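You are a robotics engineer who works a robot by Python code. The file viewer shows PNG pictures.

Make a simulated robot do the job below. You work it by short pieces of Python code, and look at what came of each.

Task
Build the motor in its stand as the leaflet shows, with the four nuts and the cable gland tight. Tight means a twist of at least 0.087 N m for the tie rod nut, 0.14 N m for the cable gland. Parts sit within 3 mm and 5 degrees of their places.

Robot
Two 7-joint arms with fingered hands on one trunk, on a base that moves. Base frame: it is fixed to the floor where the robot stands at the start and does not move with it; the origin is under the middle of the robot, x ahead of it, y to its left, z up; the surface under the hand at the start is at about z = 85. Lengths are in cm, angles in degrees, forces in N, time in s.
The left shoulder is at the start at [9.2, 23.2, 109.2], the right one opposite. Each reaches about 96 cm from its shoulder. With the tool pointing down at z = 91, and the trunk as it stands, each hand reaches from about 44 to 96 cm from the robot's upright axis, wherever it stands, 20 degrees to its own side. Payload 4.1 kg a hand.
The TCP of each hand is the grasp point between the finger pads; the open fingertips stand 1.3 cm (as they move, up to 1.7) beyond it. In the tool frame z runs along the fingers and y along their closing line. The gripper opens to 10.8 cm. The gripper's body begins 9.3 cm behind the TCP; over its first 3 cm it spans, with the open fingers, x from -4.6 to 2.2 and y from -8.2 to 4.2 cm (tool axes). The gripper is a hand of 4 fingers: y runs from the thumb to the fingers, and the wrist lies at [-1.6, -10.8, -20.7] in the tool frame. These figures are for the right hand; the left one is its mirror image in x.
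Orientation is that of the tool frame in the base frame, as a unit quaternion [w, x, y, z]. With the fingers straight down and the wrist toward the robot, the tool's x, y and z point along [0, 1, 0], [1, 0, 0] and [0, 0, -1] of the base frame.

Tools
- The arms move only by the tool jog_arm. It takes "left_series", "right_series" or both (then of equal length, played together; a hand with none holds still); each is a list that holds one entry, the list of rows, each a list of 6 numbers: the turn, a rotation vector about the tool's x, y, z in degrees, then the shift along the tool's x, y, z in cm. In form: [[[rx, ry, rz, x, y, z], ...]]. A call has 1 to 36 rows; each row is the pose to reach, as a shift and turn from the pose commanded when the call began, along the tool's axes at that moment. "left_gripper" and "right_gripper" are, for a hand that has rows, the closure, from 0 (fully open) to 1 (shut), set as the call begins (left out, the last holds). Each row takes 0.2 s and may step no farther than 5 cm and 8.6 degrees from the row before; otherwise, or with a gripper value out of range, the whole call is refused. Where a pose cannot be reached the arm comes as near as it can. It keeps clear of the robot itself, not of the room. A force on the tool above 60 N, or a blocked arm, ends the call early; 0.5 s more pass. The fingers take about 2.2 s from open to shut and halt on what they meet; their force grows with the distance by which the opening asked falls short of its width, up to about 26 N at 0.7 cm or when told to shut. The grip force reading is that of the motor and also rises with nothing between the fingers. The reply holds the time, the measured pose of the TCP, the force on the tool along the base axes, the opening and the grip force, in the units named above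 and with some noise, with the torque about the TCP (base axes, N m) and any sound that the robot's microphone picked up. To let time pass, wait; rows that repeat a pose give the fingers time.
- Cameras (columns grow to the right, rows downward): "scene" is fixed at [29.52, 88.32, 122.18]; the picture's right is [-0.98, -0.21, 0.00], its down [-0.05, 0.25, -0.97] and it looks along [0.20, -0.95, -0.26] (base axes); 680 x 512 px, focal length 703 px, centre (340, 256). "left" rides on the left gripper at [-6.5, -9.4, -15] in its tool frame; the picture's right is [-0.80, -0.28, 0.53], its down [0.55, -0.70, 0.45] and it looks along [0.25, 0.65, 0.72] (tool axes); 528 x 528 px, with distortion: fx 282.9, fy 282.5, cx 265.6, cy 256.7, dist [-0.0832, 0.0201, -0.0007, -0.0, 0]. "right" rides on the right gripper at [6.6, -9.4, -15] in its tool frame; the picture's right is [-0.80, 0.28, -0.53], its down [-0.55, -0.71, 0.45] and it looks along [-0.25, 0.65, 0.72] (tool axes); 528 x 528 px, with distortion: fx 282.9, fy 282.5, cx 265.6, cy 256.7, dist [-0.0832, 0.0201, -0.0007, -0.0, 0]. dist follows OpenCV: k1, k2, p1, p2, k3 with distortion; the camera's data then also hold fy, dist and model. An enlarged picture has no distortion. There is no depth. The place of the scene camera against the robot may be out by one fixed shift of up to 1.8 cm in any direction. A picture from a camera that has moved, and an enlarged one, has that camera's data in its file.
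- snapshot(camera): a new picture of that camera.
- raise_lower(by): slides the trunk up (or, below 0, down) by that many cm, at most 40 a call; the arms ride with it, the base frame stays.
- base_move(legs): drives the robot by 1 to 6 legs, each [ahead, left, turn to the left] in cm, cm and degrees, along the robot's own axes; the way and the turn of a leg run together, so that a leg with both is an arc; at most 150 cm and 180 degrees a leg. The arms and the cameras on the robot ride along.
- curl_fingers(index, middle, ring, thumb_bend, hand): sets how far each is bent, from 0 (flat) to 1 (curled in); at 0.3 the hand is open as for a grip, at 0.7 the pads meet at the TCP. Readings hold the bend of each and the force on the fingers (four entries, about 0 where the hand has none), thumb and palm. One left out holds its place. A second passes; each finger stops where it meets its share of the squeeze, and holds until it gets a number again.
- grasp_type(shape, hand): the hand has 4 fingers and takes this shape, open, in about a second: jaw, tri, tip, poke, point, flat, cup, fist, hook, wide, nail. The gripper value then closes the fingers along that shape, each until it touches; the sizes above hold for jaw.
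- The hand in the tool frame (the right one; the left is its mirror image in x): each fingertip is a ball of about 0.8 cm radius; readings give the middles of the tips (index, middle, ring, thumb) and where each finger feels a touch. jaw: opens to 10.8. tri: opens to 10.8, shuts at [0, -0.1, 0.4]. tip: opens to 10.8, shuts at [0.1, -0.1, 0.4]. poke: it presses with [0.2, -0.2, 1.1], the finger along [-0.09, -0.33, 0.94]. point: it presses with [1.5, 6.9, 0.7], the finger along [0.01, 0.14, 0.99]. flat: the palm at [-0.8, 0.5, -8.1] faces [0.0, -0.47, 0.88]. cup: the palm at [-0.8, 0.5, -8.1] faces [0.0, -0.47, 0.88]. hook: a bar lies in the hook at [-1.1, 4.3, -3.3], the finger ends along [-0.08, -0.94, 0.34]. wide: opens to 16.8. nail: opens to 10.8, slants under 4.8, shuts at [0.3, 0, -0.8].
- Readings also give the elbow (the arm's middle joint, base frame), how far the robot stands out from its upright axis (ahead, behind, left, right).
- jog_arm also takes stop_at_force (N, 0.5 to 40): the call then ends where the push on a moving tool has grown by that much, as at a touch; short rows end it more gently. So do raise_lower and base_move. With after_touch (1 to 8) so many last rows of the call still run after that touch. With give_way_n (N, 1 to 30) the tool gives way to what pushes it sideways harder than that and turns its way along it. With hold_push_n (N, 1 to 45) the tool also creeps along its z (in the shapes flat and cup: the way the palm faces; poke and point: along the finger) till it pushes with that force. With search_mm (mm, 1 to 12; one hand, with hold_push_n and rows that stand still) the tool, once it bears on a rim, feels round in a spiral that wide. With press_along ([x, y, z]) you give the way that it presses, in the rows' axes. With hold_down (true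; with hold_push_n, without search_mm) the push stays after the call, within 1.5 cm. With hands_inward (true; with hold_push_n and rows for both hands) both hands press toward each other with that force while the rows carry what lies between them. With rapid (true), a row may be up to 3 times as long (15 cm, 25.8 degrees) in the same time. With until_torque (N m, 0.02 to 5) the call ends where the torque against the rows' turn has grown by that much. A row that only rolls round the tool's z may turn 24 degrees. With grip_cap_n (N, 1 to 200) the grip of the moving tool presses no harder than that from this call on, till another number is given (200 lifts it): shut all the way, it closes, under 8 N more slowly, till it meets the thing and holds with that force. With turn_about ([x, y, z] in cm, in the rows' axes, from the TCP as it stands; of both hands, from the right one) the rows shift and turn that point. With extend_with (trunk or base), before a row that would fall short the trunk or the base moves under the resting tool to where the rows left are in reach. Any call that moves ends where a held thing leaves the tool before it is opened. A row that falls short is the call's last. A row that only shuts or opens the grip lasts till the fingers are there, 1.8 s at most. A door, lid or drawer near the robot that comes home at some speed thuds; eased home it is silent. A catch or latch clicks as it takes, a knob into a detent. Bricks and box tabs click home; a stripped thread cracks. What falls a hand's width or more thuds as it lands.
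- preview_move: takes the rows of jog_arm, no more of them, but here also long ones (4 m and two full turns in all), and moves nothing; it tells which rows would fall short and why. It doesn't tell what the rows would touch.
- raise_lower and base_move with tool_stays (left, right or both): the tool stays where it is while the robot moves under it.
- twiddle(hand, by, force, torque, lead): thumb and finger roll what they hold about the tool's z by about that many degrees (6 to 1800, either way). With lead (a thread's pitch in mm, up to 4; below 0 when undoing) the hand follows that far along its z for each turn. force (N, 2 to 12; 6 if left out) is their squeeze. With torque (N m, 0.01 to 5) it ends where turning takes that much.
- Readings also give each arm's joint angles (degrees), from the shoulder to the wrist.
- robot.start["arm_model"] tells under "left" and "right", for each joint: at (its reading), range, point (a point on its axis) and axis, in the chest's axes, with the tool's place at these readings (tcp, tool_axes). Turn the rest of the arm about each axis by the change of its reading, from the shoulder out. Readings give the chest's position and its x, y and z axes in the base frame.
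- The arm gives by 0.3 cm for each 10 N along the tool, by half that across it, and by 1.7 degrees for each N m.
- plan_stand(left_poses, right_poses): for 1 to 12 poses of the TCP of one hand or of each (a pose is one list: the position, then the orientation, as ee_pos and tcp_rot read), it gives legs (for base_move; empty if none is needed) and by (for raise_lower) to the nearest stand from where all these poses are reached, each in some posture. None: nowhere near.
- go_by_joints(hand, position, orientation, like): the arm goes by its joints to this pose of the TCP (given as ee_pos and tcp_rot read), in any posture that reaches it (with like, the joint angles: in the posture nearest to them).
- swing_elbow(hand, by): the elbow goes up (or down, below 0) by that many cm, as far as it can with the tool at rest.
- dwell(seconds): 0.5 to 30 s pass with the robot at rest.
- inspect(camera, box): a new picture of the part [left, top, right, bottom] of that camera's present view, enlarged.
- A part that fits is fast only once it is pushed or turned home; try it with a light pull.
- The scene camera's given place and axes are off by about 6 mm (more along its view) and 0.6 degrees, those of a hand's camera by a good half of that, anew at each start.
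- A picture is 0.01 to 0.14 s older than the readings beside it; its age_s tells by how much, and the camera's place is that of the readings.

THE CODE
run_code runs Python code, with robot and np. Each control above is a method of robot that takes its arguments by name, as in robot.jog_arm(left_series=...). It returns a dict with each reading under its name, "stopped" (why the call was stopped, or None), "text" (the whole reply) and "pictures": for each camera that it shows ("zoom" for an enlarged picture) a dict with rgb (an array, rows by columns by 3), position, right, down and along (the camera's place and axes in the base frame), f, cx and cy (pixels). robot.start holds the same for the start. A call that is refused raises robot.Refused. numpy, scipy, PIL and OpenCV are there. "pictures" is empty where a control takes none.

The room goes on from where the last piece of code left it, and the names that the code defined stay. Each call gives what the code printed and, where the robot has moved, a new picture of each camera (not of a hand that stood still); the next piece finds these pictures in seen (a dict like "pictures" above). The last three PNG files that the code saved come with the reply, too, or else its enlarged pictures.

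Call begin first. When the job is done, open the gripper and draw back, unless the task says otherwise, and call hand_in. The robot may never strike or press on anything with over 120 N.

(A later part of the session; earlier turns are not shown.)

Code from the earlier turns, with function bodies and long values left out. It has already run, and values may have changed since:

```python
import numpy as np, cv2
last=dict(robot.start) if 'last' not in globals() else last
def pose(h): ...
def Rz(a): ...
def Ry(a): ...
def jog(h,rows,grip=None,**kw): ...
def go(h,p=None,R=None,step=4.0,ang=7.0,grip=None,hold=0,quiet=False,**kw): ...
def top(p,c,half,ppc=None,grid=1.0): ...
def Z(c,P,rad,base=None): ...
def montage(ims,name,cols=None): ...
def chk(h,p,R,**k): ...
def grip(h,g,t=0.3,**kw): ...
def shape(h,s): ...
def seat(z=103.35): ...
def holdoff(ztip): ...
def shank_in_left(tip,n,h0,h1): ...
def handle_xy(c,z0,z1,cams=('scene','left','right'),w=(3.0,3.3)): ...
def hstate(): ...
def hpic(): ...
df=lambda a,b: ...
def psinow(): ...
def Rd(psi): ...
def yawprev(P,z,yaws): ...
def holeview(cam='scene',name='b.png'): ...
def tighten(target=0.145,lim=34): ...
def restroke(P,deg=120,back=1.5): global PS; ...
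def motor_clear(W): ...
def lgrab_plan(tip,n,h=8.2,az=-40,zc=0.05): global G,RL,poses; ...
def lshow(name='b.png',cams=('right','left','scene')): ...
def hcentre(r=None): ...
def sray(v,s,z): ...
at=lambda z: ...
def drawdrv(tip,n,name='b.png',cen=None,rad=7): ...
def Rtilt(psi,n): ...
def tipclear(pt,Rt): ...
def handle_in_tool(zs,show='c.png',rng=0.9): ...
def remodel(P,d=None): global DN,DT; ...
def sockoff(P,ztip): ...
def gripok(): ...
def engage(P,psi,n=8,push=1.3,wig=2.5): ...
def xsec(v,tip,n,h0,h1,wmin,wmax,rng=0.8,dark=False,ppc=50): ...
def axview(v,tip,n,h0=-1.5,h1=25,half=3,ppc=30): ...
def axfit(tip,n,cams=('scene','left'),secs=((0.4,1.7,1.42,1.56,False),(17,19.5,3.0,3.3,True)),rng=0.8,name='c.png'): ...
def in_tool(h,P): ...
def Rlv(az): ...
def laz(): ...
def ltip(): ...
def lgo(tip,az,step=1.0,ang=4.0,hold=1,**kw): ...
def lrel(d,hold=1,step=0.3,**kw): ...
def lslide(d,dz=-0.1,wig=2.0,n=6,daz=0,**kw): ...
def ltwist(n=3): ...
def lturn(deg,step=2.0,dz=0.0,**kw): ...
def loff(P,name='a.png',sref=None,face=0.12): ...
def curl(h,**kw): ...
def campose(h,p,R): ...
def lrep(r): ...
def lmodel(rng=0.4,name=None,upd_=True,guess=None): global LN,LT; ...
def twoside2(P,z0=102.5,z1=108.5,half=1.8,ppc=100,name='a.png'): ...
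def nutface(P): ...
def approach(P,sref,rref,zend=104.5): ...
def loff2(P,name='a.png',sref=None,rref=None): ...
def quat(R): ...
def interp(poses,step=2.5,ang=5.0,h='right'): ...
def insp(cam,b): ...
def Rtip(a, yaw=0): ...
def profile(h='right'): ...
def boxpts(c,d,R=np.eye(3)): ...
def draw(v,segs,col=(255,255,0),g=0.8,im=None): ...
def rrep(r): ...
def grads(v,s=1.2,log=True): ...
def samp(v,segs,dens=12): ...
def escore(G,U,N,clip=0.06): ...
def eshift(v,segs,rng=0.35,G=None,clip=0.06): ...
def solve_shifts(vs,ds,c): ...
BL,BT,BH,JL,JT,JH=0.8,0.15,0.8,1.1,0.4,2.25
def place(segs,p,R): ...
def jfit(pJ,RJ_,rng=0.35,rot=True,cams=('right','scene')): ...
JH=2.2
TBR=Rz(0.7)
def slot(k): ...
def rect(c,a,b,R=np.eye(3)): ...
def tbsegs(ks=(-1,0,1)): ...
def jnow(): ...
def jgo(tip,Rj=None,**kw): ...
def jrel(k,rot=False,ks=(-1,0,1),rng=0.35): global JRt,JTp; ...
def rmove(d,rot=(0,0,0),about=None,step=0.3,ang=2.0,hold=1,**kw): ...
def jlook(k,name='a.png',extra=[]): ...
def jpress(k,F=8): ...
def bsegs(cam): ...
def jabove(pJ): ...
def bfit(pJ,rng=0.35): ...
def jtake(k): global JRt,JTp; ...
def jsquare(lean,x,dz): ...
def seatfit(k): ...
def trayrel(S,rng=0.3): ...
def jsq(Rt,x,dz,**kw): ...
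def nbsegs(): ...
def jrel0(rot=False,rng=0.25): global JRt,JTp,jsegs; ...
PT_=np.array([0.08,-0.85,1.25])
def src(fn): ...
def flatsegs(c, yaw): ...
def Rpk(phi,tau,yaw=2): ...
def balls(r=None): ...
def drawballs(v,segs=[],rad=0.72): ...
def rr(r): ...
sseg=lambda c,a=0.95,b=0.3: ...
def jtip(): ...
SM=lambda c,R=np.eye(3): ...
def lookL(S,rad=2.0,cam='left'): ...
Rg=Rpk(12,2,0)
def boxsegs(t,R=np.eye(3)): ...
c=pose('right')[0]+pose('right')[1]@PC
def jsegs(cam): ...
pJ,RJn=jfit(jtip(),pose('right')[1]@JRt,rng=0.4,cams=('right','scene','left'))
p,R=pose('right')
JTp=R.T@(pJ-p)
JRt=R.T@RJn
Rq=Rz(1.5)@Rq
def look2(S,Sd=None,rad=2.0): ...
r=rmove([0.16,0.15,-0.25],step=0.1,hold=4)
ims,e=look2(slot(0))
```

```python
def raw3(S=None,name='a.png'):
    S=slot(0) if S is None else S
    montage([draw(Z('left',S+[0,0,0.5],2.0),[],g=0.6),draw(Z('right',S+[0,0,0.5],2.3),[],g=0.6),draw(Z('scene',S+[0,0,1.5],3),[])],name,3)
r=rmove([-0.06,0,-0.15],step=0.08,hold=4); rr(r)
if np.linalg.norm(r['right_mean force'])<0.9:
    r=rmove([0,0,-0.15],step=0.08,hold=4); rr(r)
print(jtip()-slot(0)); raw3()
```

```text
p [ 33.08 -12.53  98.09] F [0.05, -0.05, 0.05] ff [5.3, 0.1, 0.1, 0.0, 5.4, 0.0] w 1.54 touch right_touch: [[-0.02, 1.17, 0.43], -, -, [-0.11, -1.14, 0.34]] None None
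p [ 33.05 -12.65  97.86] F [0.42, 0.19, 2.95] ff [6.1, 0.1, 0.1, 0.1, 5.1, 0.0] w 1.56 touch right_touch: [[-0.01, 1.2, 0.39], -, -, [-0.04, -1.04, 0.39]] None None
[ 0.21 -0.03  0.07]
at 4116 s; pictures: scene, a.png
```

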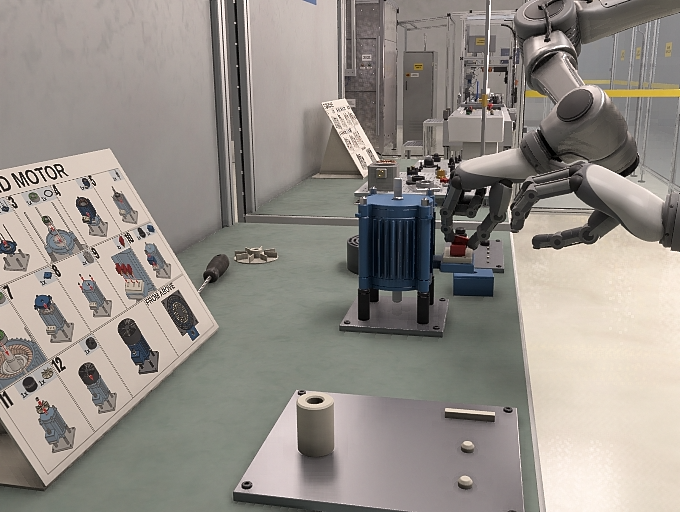

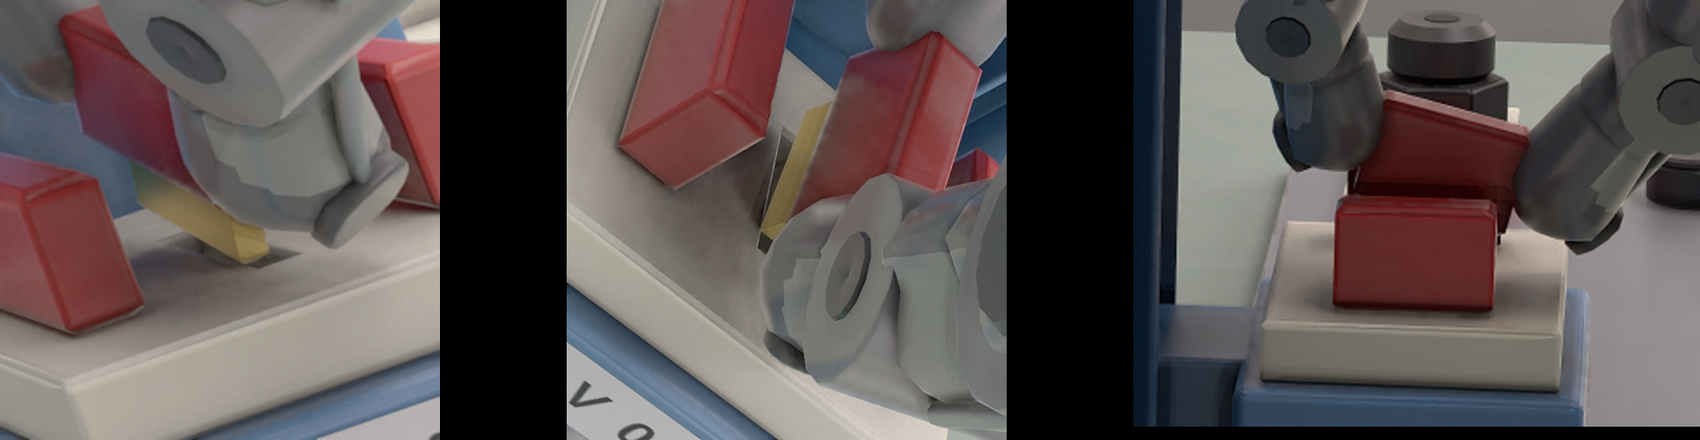

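```python
r=rmove([0,0,0.12],step=0.08,hold=3); rr(r)
r=rmove([-0.03,-0.13,0],step=0.07,hold=4); rr(r)
print(jtip()-slot(0)); raw3()
```

```text
p [ 33.07 -12.66  97.9 ] F [-0.07, 0.07, 1.22] ff [5.6, 0.0, 0.1, 0.0, 5.4, 0.0] w 1.55 touch right_touch: [[-0.04, 1.08, 0.39], -, -, [-0.04, -1.1, 0.41]] None None
p [ 33.   -12.88  97.88] F [-0.07, -0.27, 0.04] ff [4.3, 0.0, 0.1, 0.0, 4.2, 0.0] w 1.4 touch right_touch: [[0.05, 1.19, 0.39], -, -, [0.02, -0.96, 0.26]] None None
[ 0.16 -0.26  0.09]
at 4119 s; pictures: scene, a.png
```

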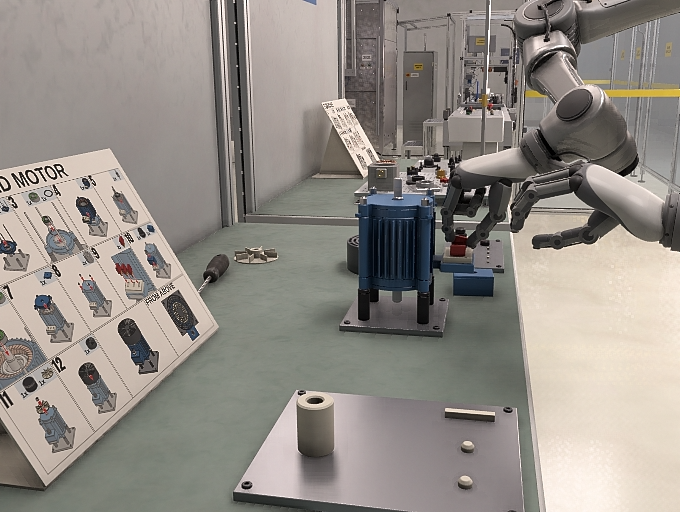

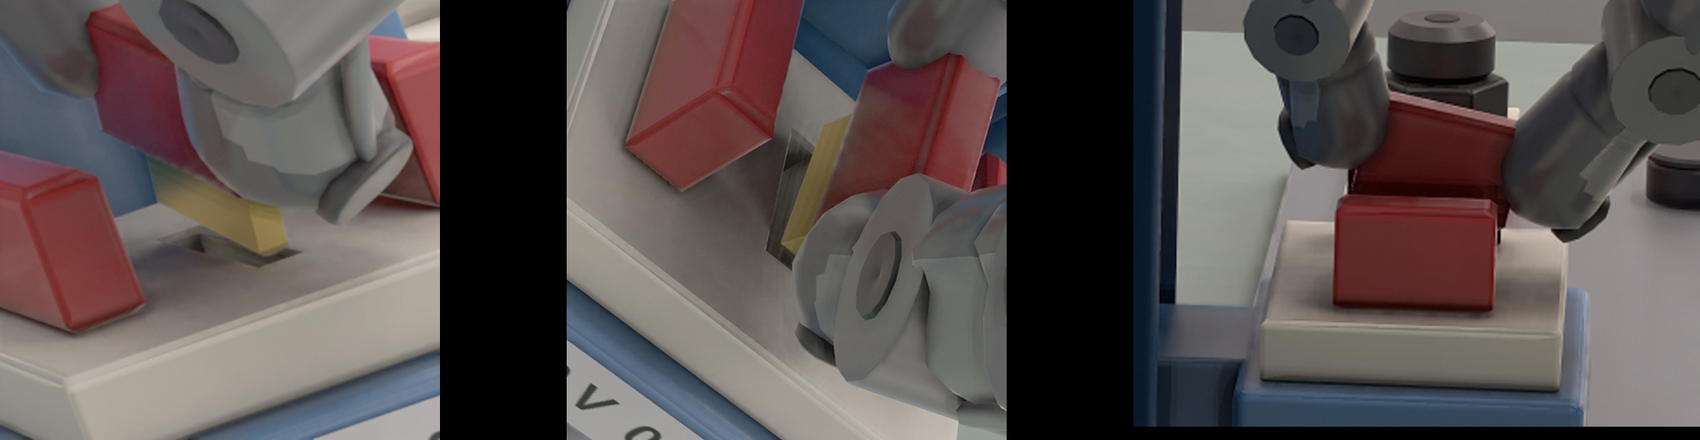

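```python
for i in range(3):
    r=rmove([0,0,-0.1],step=0.05,hold=4); rr(r); print(jtip()-slot(0))
    if np.linalg.norm(r['right_mean force'])>1.0: break
raw3()
```

```text
p [ 32.85 -12.8   97.84] F [0.18, 0.14, -0.22] ff [3.4, 0.0, 0.1, 0.0, 3.6, 0.1] w 1.18 touch right_touch: [[0.07, 1.22, 0.35], -, -, [0.06, -0.98, 0.33]] None None
[ 0.01 -0.18  0.05]
p [ 32.96 -12.78  97.65] F [-0.01, -0.01, -0.21] ff [4.2, 0.0, 0.1, 0.0, 4.1, 0.0] w 1.26 touch right_touch: [[0.09, 1.32, 0.51], -, -, [-0.04, -0.94, 0.31]] None None
[ 0.12 -0.16 -0.14]
p [ 32.97 -12.78  97.65] F [0.03, -0.22, -0.04] ff [4.1, 0.0, 0.0, 0.0, 3.8, 0.0] w 1.37 touch right_touch: [[0.06, 1.09, 0.33], -, -, [0.03, -1.09, 0.39]] None None
[ 0.13 -0.16 -0.14]
at 4124 s; pictures: scene, a.png
```

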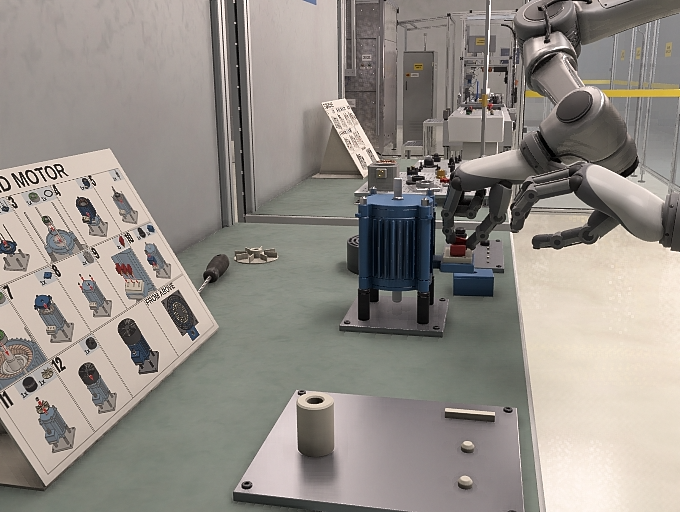

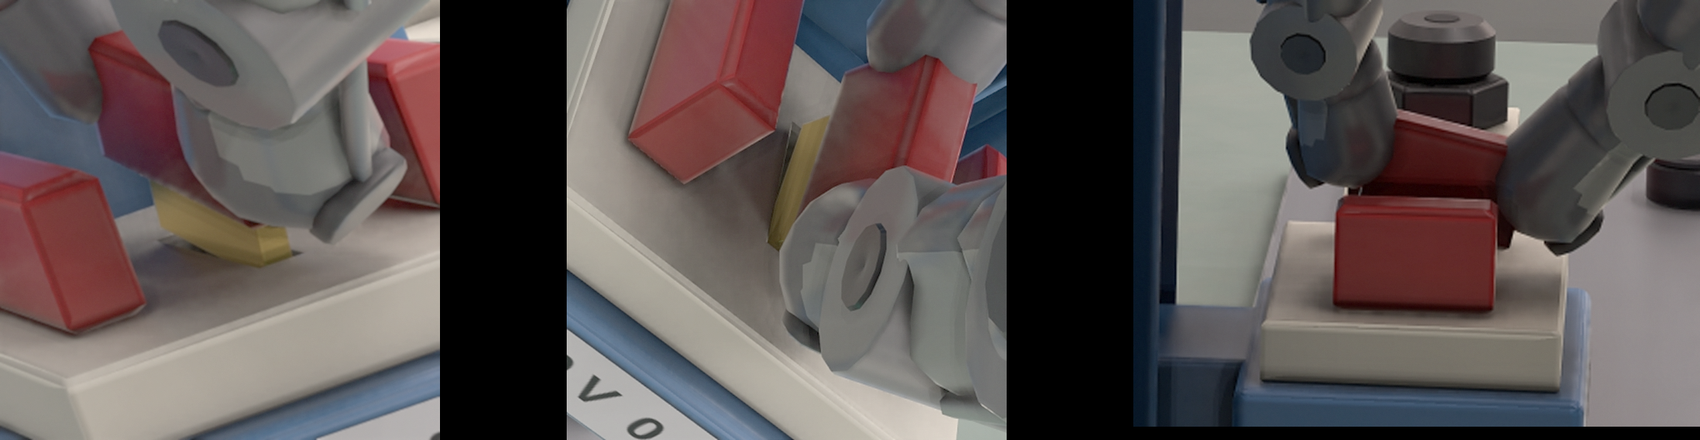

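```python
for i in range(5):
    r=rmove([0.01,0,-0.1],step=0.05,hold=4); rr(r); print(jtip()-slot(0))
    if np.linalg.norm(r['right_mean force'])>1.2: break
raw3()
```

```text
p [ 32.94 -12.84  97.53] F [-0.34, 0.28, 0.1] ff [3.1, 0.0, 0.0, 0.1, 3.6, 0.0] w 1.34 touch right_touch: [[0.1, 1.12, 0.4], -, -, [0.0, -1.12, 0.34]] None None
[ 0.1  -0.22 -0.26]
p [ 32.89 -12.86  97.48] F [1.23, 0.06, 0.99] ff [2.8, 0.1, 0.1, 0.0, 0.9, 0.1] w 1.41 touch right_touch: [[0.01, 1.36, 0.86], -, -, [0.11, -0.63, 0.27]] None snap
[ 0.05 -0.24 -0.31]
at 4127 s; pictures: scene, a.png
```

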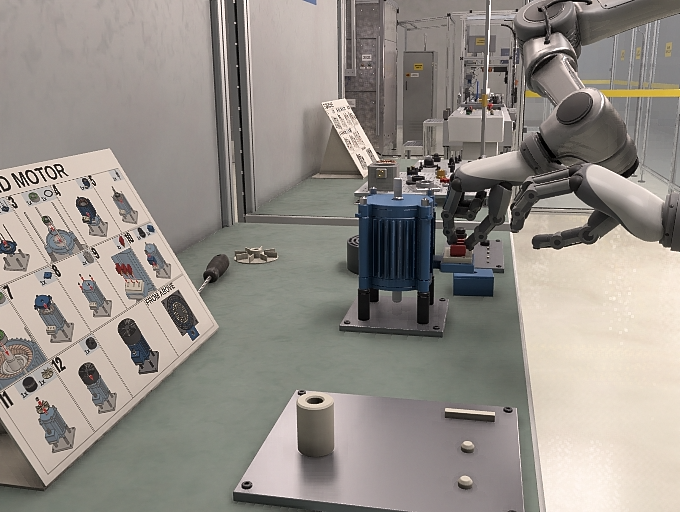

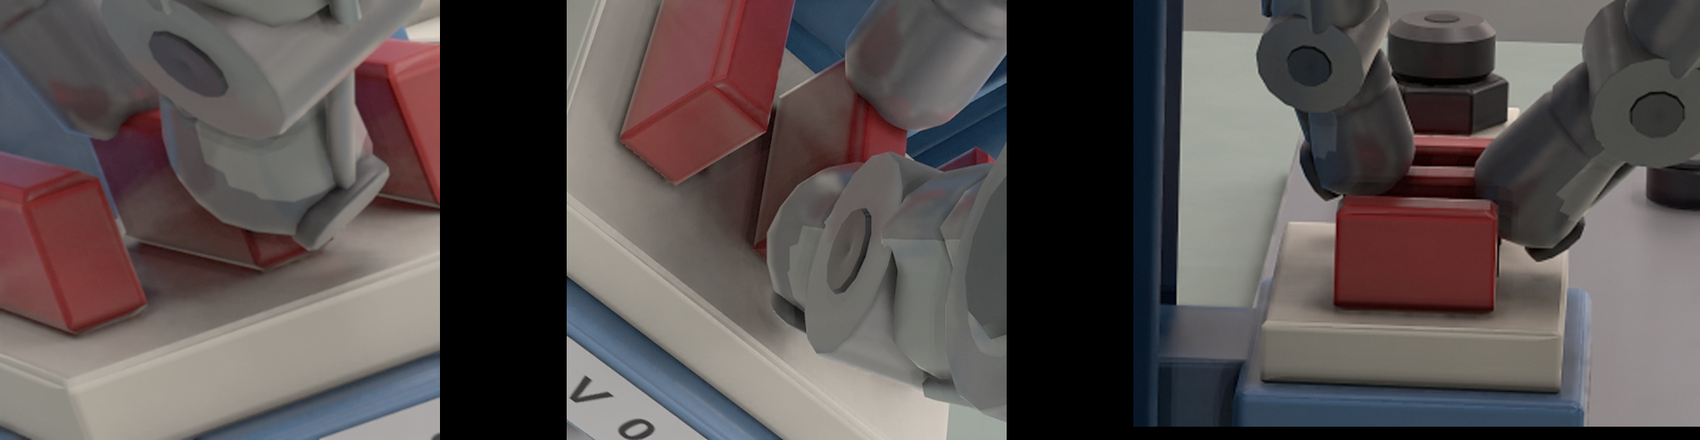

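```python
r=jog('right',[[0]*6]*3,grip=0.84); rr(r)
r=rmove([-0.05,0,1.2],step=0.2,hold=0); r=rmove([-1.5,0,2.5],step=0.6,hold=1)
r=jog('right',[[0]*6]*4,grip=1.0,grip_cap_n=5)
Rpp=Rpk(0,22,0.7)
r=go('right',slot(0)+[0.3,0,1.5+1.5+1.0],Rpp,step=0.6,ang=3,hold=1,quiet=True,stop_at_force=4)
r=rmove([0,0,-1.5],step=0.1,hold=0,stop_at_force=7); rr(r); print(r['right_wrist_force'],pose('right')[0]+pose('right')[1]@np.array(PT_))
r=rmove([0,0,1.0],step=0.3,hold=0); r=rmove([-3,0,6],step=1.0,hold=1)
c=slot(0)+[0,0,0.6]
montage([draw(Z('left',c,4),[],g=0.7),draw(Z('right',c,4),[],g=0.7),draw(Z('scene',c,3.5),[])],'a.png',3)
```

```text
p [ 32.99 -12.97  97.47] F [-0.15, 0.28, 1.12] ff [0.9, 0.0, 0.1, 0.1, 0.0, 0.1] w 1.68 touch right_touch: [[0.14, 1.45, 0.7], -, -, -] None None
p [ 33.49 -12.7   98.6 ] F None ff [0.0, 0.1, 0.0, 0.1, 0.0, 0.0] w 0.01 touch  stopped in row 15 (right hand): the force on the tool changed by as much as was asked; the commanded pose now lies on the row's line, as far along as the tool got None
[-0.8, 1.0, 1.2] [ 33.16 -12.63  97.12]
at 4141 s; pictures: scene, right, a.png
```

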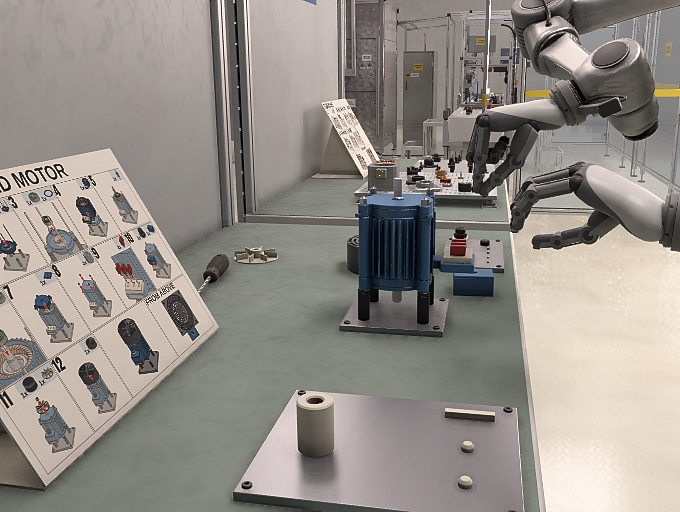

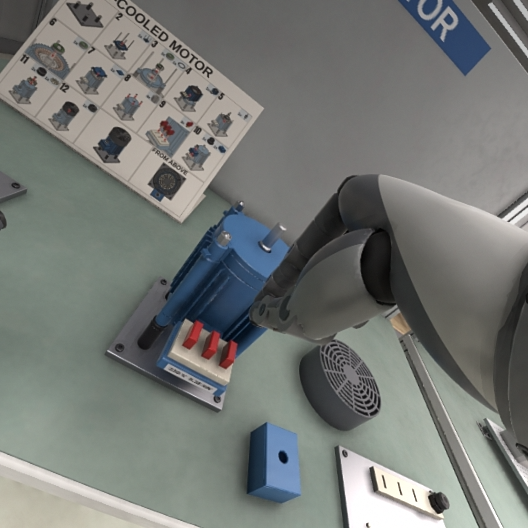

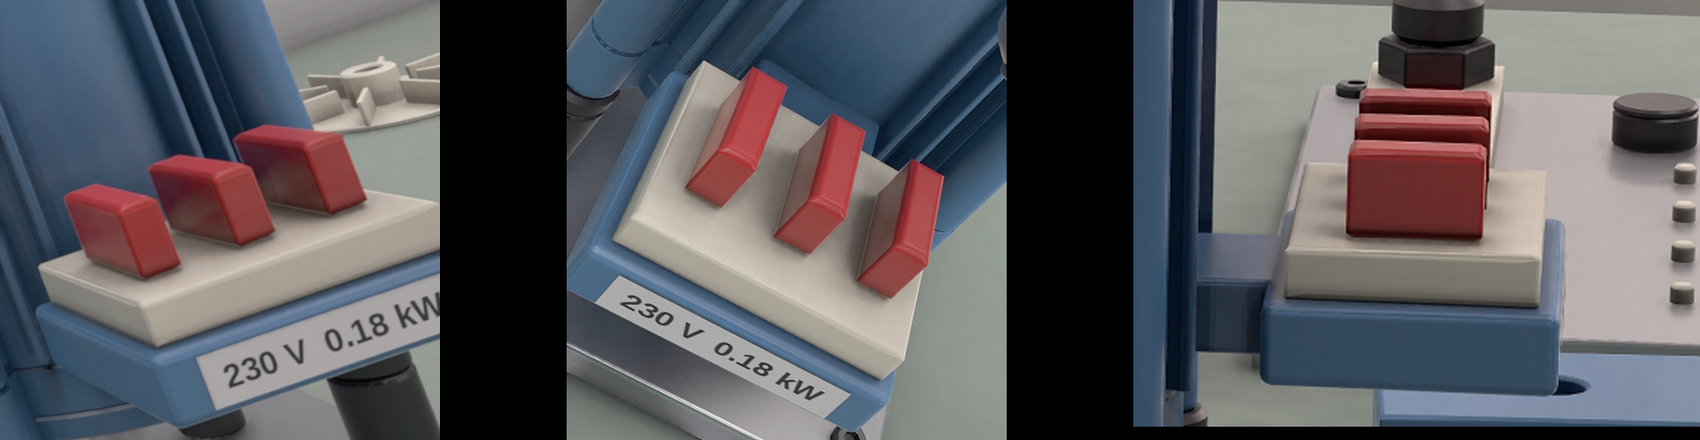

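```python
CV=np.array([31,-28,88.3])
a=Z('right',CV,5.5); b=Z('scene',CV,5)
i1=robot.inspect(camera='right',box=[130,105,230,205])['pictures']['zoom']
i2=robot.inspect(camera='scene',box=[105,230,205,330])['pictures']['zoom']
montage([draw(a,[]),draw(b,[]),draw(i1,[]),draw(i2,[])],'a.png',2)
```

```text
at 4141 s; pictures: a.png
```

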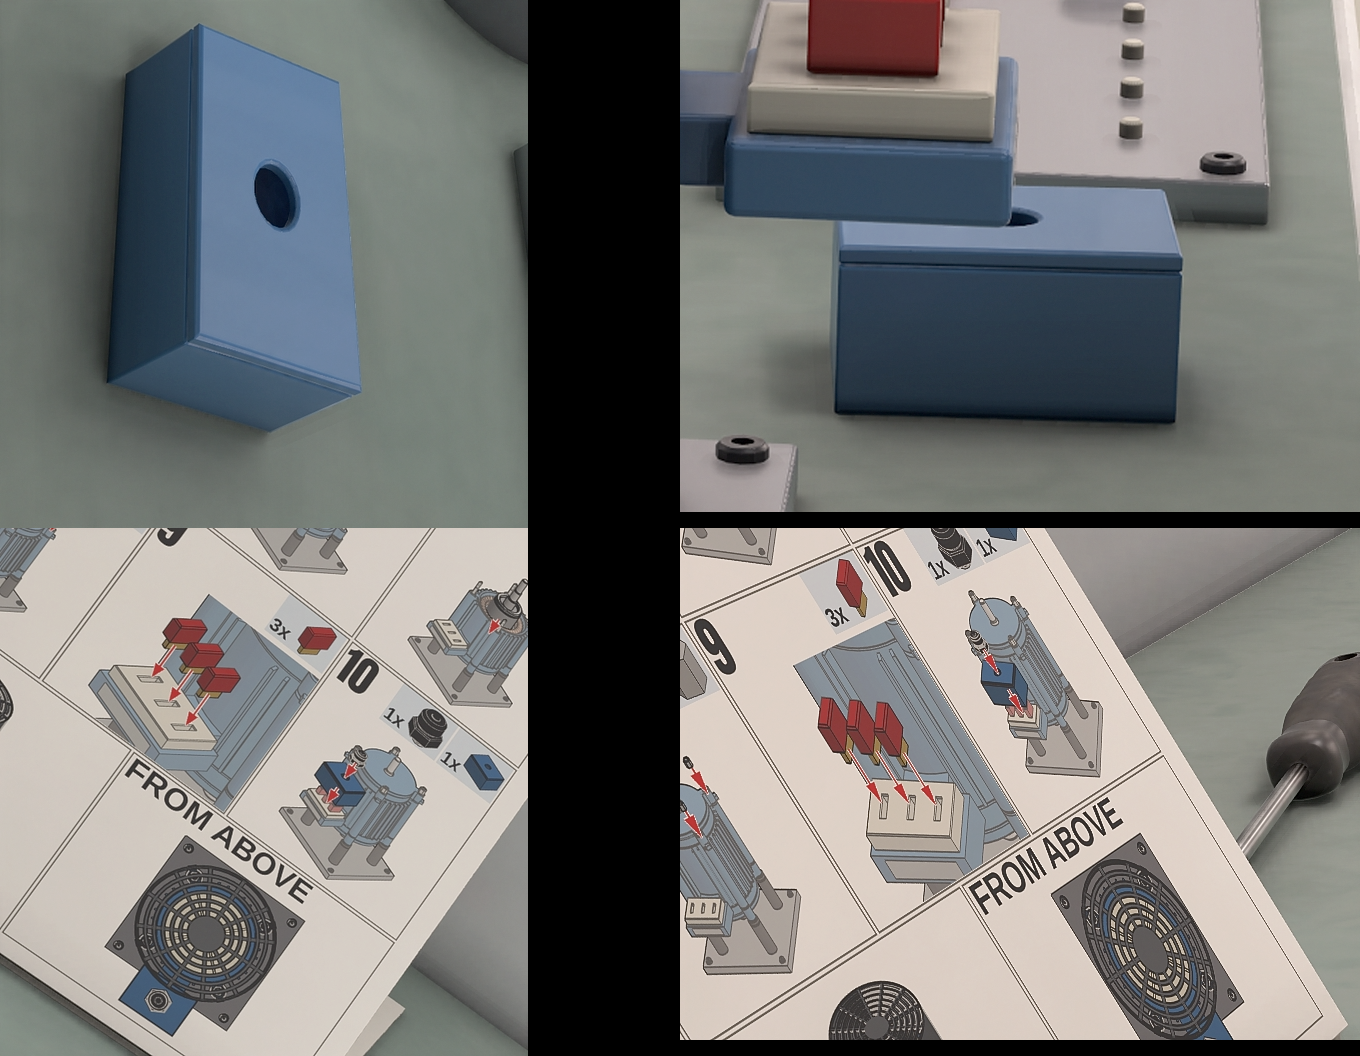

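```python
r=go('right',np.array([30,-30,100.]),Rpk(10,0,0),step=2.5,ang=6,quiet=True,hold=2)
r=shape('right','tri')
va=Z('right',CV-[0,0,1],6); vb=Z('scene',CV-[0,0,1],5.5)
from scipy.optimize import minimize
def covsegs(c,yaw,a,b,h,cam):
    # c: centre of bottom, a: half length (local x), b: half width
    T=[[a,b,h],[a,-b,h],[-a,-b,h],[-a,b,h],[a,b,h]]
    if cam=='scene': L=[[[a,b,h],[a,b,0],[-a,b,0],[-a,b,h],[-a,-b,h],[0,-b,h]]]
    else: L=[T,[[a,b,h],[a,b,0],[-a,b,0],[-a,-b,0],[-a,-b,h]]]
    return [np.array(s,float)@Rz(yaw).T+c for s in L]
montage([top(va,np.array([31,-28,88.3]),5,ppc=55),draw(va,covsegs(np.array([31,-28,85.25]),0,3.25,2.35,3.05,'right')),draw(vb,covsegs(np.array([31,-28,85.25]),0,3.25,2.35,3.05,'scene'))],'a.png',3)
```

```text
at 4145 s; pictures: scene, right, a.png
```

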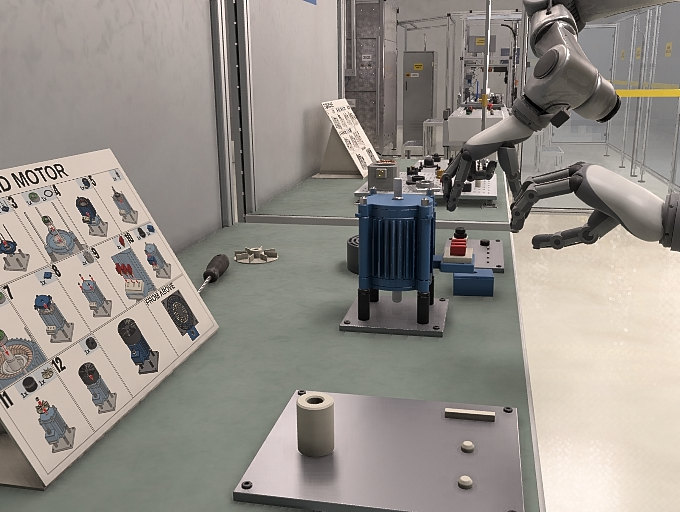

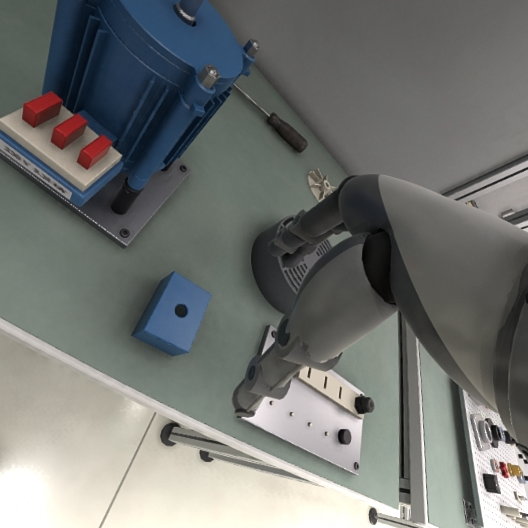

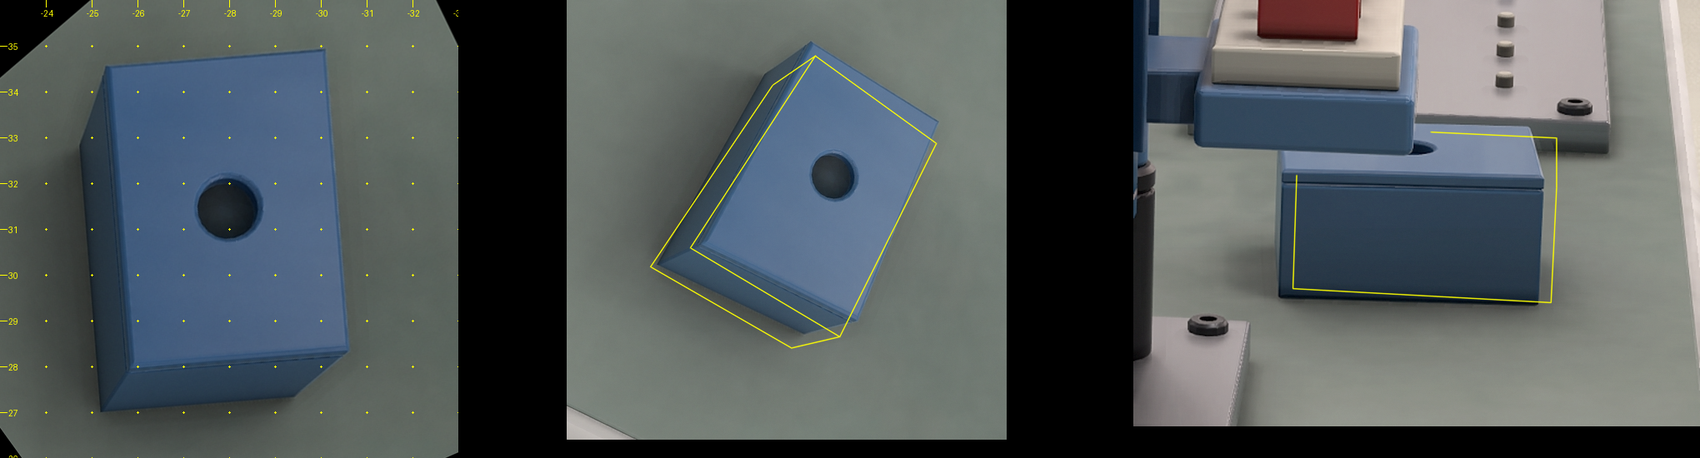

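```python
Ga,Gb=grads(va),grads(vb)
def sc_(v,G,segs):
    U,N=samp(v,segs); return float(escore(G,U[None],N,0.06)[0])
def cost(q):
    c=np.array([q[0],q[1],85.25]); s=0
    for v,G,cam in ((va,Ga,'right'),(vb,Gb,'scene')):
        s+=eshift(v,covsegs(c,q[2],q[3],q[4],q[5],cam),0.15,G)[1]
    return -s
q=np.array([31.4,-27.95,4.5,3.27,2.36,3.1])
for st in (1,0.5):
    for it in range(2):
        for i,d in ((2,0.5),(3,0.04),(4,0.04),(5,0.05)):
            cs=[q+np.eye(6)[i]*k*d*st for k in (-2,-1,0,1,2)]; q=cs[int(np.argmin([cost(c_) for c_ in cs]))]
c=np.array([q[0],q[1],85.25]); ds=[eshift(v,covsegs(c,*q[2:],cam),0.25,G)[0] for v,G,cam in ((va,Ga,'right'),(vb,Gb,'scene'))]
x,res=solve_shifts([va,vb],ds,c); print(q,ds,c+x,res)
montage([draw(va,covsegs(c+ds[0],*q[2:],'right')),draw(vb,covsegs(c+ds[1],*q[2:],'scene'))],'a.png')
CVc=c+x; CVq=q
Rpl=Rtip(20,0.7); print(Rpl.round(2))
Rpi=Rz(q[2]-90.7)@Rpl; print(Rpi.round(2))
print(chk('right',CVc+[0,0,2],Rpi),chk('right',np.array([33.4,-12.8,97.]),Rpl),chk('right',np.array([33.4,-12.8,102.]),Rpl))
print(last['right_fingertips'])
```

```text
[ 31.4  -27.95   4.75   3.29   2.34   3.33] [array([-0.02,  0.03, -0.04]), array([ 0.16,  0.04, -0.03])] [ 31.48 -27.95  85.17] 0.11543590843697557
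[[-0.94 -0.01  0.34]
 [-0.01  1.    0.  ]
 [-0.34  0.   -0.94]]
[[-0.08  1.    0.03]
 [ 0.94  0.08 -0.34]
 [-0.34  0.   -0.94]]
chk [ 31.48 -27.95  87.17] q [ 50.  28. -91.  99.  11. -87.  86.] e0.00 m28 minz 85.2 elbow [ 12. -55. 116.]
chk [ 33.4 -12.8  97. ] q [ 68.  33. -94. 103.  39. -32.  10.] e0.00 m41 minz 95.0 elbow [ 19. -55. 128.]
chk [ 33.4 -12.8 102. ] q [ 67.  35. -85. 108.  46. -40.   4.] e0.00 m36 minz 100.0 elbow [ 18. -56. 128.]
True True True
[[0.73, 5.49, 0.62], [-0.73, 5.3, 0.53], [-2.71, -0.84, -6.1], [-0.73, -6.05, 0.21]]
at 4145 s; pictures: a.png
```

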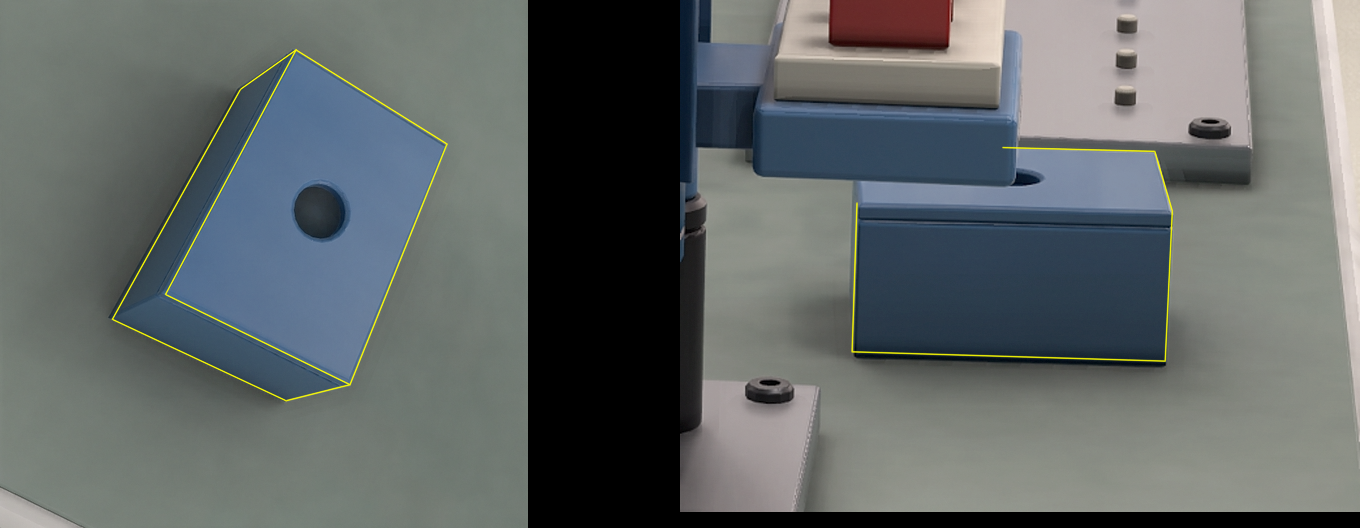

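```python
r=grip('right',0.2,grip_cap_n=10)
t=np.array(last['right_fingertips']); PMc=np.array([-0.1,-0.2,0.42])
Gc=np.array([31.45,-27.95,87.35])
r=go('right',Gc+[0,0,4]-Rpi@PMc,Rpi,step=1.5,ang=4,quiet=True,hold=1)
r=go('right',Gc-Rpi@PMc,Rpi,step=0.6,ang=4,quiet=True,hold=3,stop_at_force=4); rr(r)
p,R=pose('right'); print([(p+R@x).round(2) for x in np.array(last['right_fingertips'])])
va=Z('right',CVc+[0,0,2],7); vb=Z('scene',CVc+[0,0,2],7)
montage([draw(va,covsegs(CVc,*q[2:],'right')),draw(vb,covsegs(CVc,*q[2:],'scene'))],'a.png')
```

```text
grip 0.2 w 8.67 gf 0.0 ff [0.1, 0.1, 0.0, 0.0, 0.0, 0.0] tips [[0.92, 5.11, 0.38], [-0.85, 5.09, 0.47], [-2.69, -0.68, -5.86], [-0.65, -5.03, 0.29]] F [-0.3, 0.0, -0.6]
p [ 31.72 -27.79  87.76] F [-0.03, 0.09, -0.22] ff [0.1, 0.0, 0.0, 0.0, 0.0, 0.0] w 8.67 touch  None None
[array([ 36.75, -26.63,  87.09]), array([ 36.87, -28.32,  87.61]), array([ 31.09, -28.38,  94.19]), array([ 26.77, -28.92,  87.71])]
at 4151 s; pictures: scene, right, a.png
```

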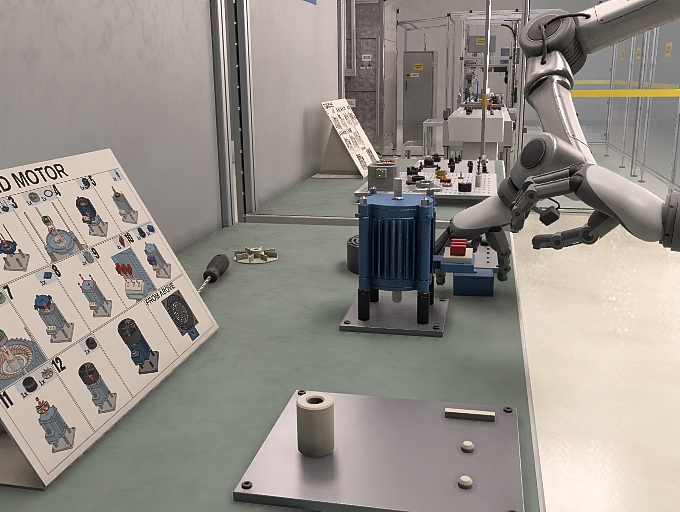

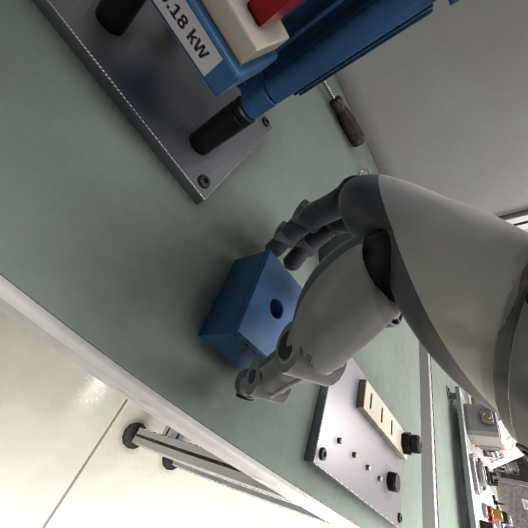

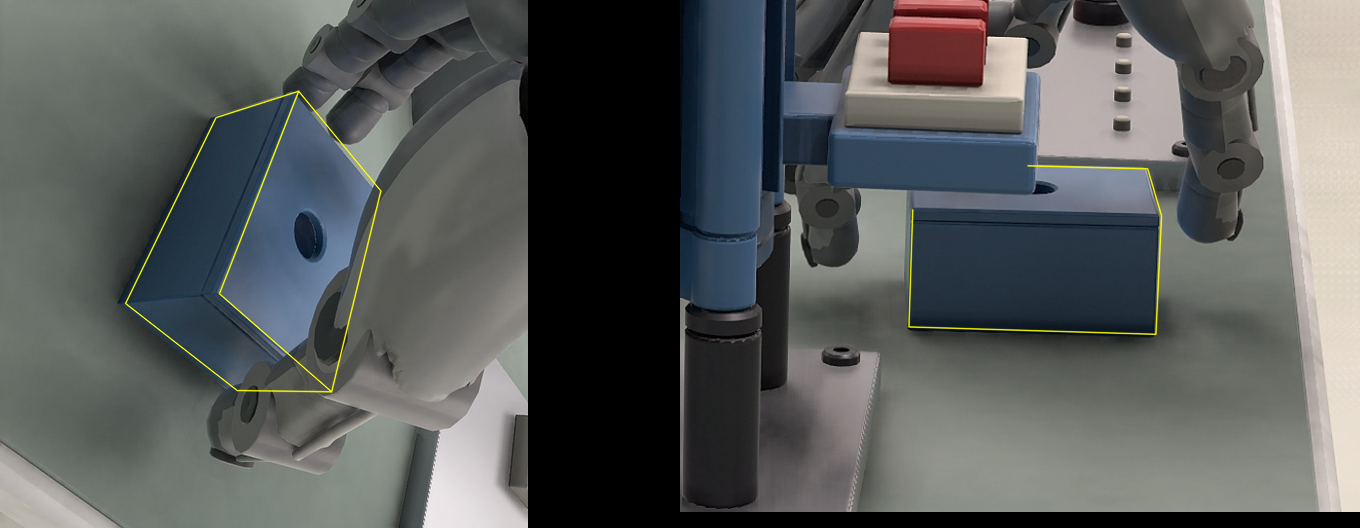

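```python
r=rmove([-0.3,0.05,-0.05],step=0.15,hold=1)
r=jog('right',[[0]*6]*8,grip=0.42,grip_cap_n=6); rr(r)
r=jog('right',[[0]*6]*6,grip=0.6,grip_cap_n=10); rr(r)
r=rmove([0,0,1.0],step=0.25,hold=3); rr(r)
r=rmove([-1,0,3.0],step=0.6,hold=3); rr(r)
p,R=pose('right'); c=CVc+[-1,0,4]
va=Z('right',c+[0,0,2],7); vb=Z('scene',c+[0,0,2],7)
montage([draw(va,covsegs(c,*q[2:],'right')),draw(vb,covsegs(c,*q[2:],'scene'))],'a.png')
```

```text
p [ 31.44 -27.64  87.78] F [0.31, -0.04, 0.37] ff [1.6, 1.7, 0.0, 0.1, 2.6, 0.1] w 6.33 touch right_touch: [[0.92, 3.28, 0.36], [-0.91, 3.27, 0.44], -, [-0.34, -3.24, 0.29]] None None
p [ 31.44 -27.64  87.77] F [0.24, -0.2, 0.3] ff [5.1, 4.8, 0.1, 0.0, 9.5, 0.1] w 6.07 touch right_touch: [[0.9, 3.25, 0.45], [-0.98, 3.33, 0.4], -, [-0.37, -3.27, 0.23]] None None
p [ 31.49 -27.65  88.67] F [0.37, -0.4, -0.98] ff [4.8, 4.7, 0.0, 0.0, 9.7, 0.0] w 6.11 touch right_touch: [[0.86, 3.33, 0.37], [-1.0, 3.27, 0.48], -, [-0.42, -3.31, 0.28]] None None
p [ 30.27 -27.59  91.58] F [0.22, -0.1, -0.82] ff [4.9, 4.5, 0.1, 0.0, 9.4, 0.0] w 6.13 touch right_touch: [[0.95, 3.32, 0.35], [-0.94, 3.3, 0.52], -, [-0.45, -3.29, 0.34]] None None
at 4160 s; pictures: scene, right, a.png
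```

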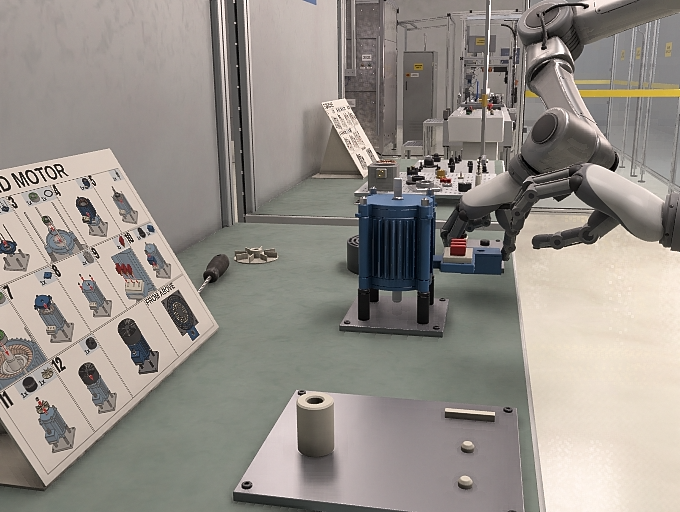

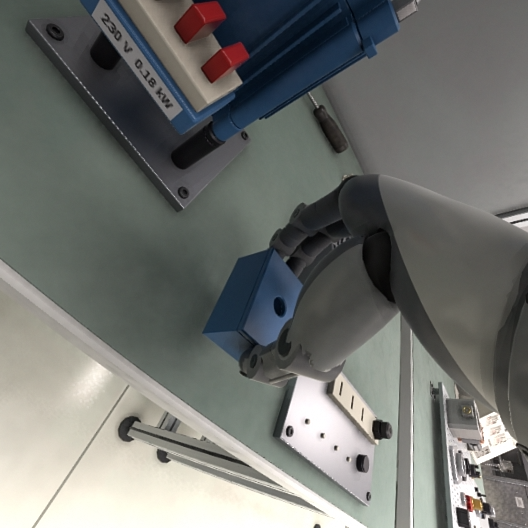

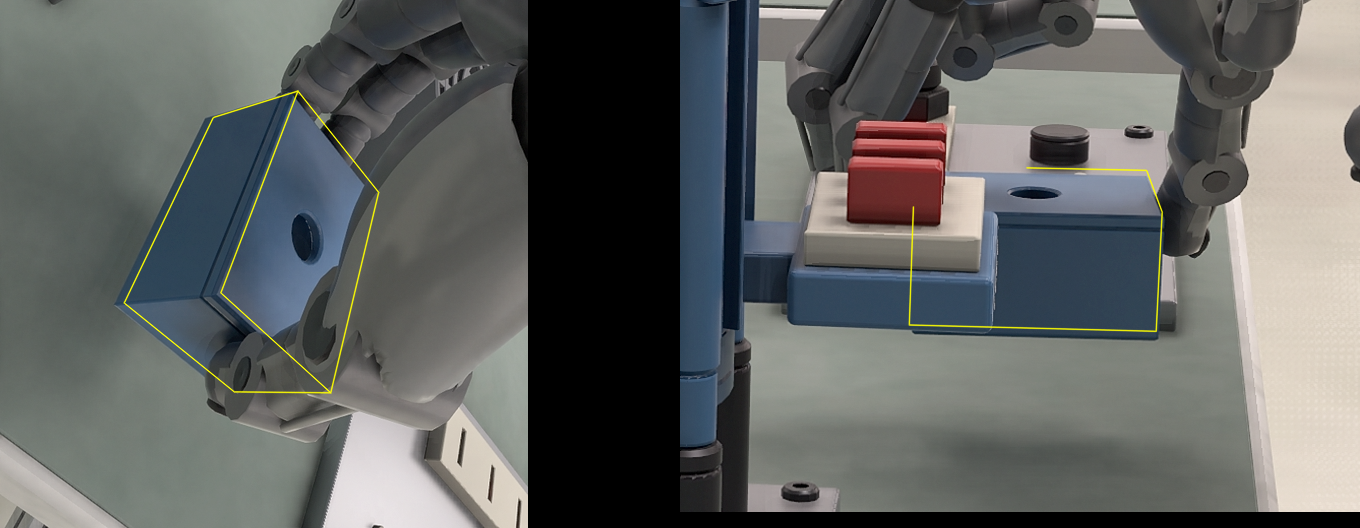

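```python
p,R=pose('right')
ds=[eshift(v,covsegs(c,*q[2:],cam),0.5,grads(v))[0] for v,cam in ((va,'right'),(vb,'scene'))]
x,res=solve_shifts([va,vb],ds,c); print(c+x,res)
CTp=R.T@(c+x-p); CRt=R.T@Rz(q[2]-90); print(CTp)
def cnow(): p,R=pose('right'); return p+R@CTp,R@CRt
r=go('right',np.array([30,-29,102.5]),R,step=1.5,quiet=True)
Rpl=Rz(0.7)@CRt.T
r=go('right',np.array([30,-26,103.]),Rpl,step=1.5,ang=5,quiet=True)
SH=np.array([33.41,-12.82,94.8])
r=go('right',SH+[-1.5,0,5.5]-Rpl@CTp,Rpl,step=1.5,quiet=True)
r=go('right',SH+[0,0,3.8]-Rpl@CTp,Rpl,step=0.4,quiet=True,hold=3,stop_at_force=3); rr(r); print(cnow()[0])
def csegs(cam,hx=2.34,hy=3.29,h=3.33):
    if cam=='scene': L=[[[hx,hy,1.2],[hx,hy,0],[-hx,hy,0],[-hx,hy,h],[-hx,-hy,h]]]
    elif cam=='left': L=[[[hx,hy,1.0],[hx,hy,0],[-hx,hy,0],[-hx,-hy,0],[-hx,-hy,h],[-hx,hy,h],[-hx,hy,0]]]
    else: L=[[[-hx,hy,h],[-hx,hy,0],[-hx,-hy,0],[0.5,-hy,0]],[[-hx,hy,h],[0,hy,h]]]
    return [np.array(s,float) for s in L]
def shsegs(cam,hx=2.35,hy=3.25,h=1.45):
    if cam=='scene': L=[[[hx,hy,-0.15],[hx,hy,-h],[-hx,hy,-h],[-hx,hy,-0.15]]]
    elif cam=='left': L=[[[hx,hy,-0.15],[hx,hy,-h],[-hx,hy,-h],[-hx,-hy,-h],[-hx,-hy,-0.15]]]
    else: L=[[[-hx,hy,-0.1],[-hx,hy,-h],[-hx,-hy,-h],[0.5,-hy,-h]]]
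    return [np.array(s,float) for s in L]
vs=[Z(cm,SH+[0,0,2.5],6) for cm in ('left','right','scene')]
montage([draw(v,place(csegs(cm),*cnow())+place(shsegs(cm),SH,TBR)) for v,cm in zip(vs,('left','right','scene'))],'a.png',3)
```

```text
[ 30.4  -27.78  89.03] 0.04387827923239485
[0.69 0.11 2.46]
p [ 33.28 -13.01 101.14] F [-0.04, 0.39, -0.79] ff [4.4, 5.4, 0.1, 0.1, 9.9, 0.0] w 6.09 touch right_touch: [[0.86, 3.33, 0.47], [-0.96, 3.31, 0.36], -, [-0.53, -3.33, 0.35]] None None
[ 33.47 -12.89  98.59]
at 4171 s; pictures: scene, right, a.png
```

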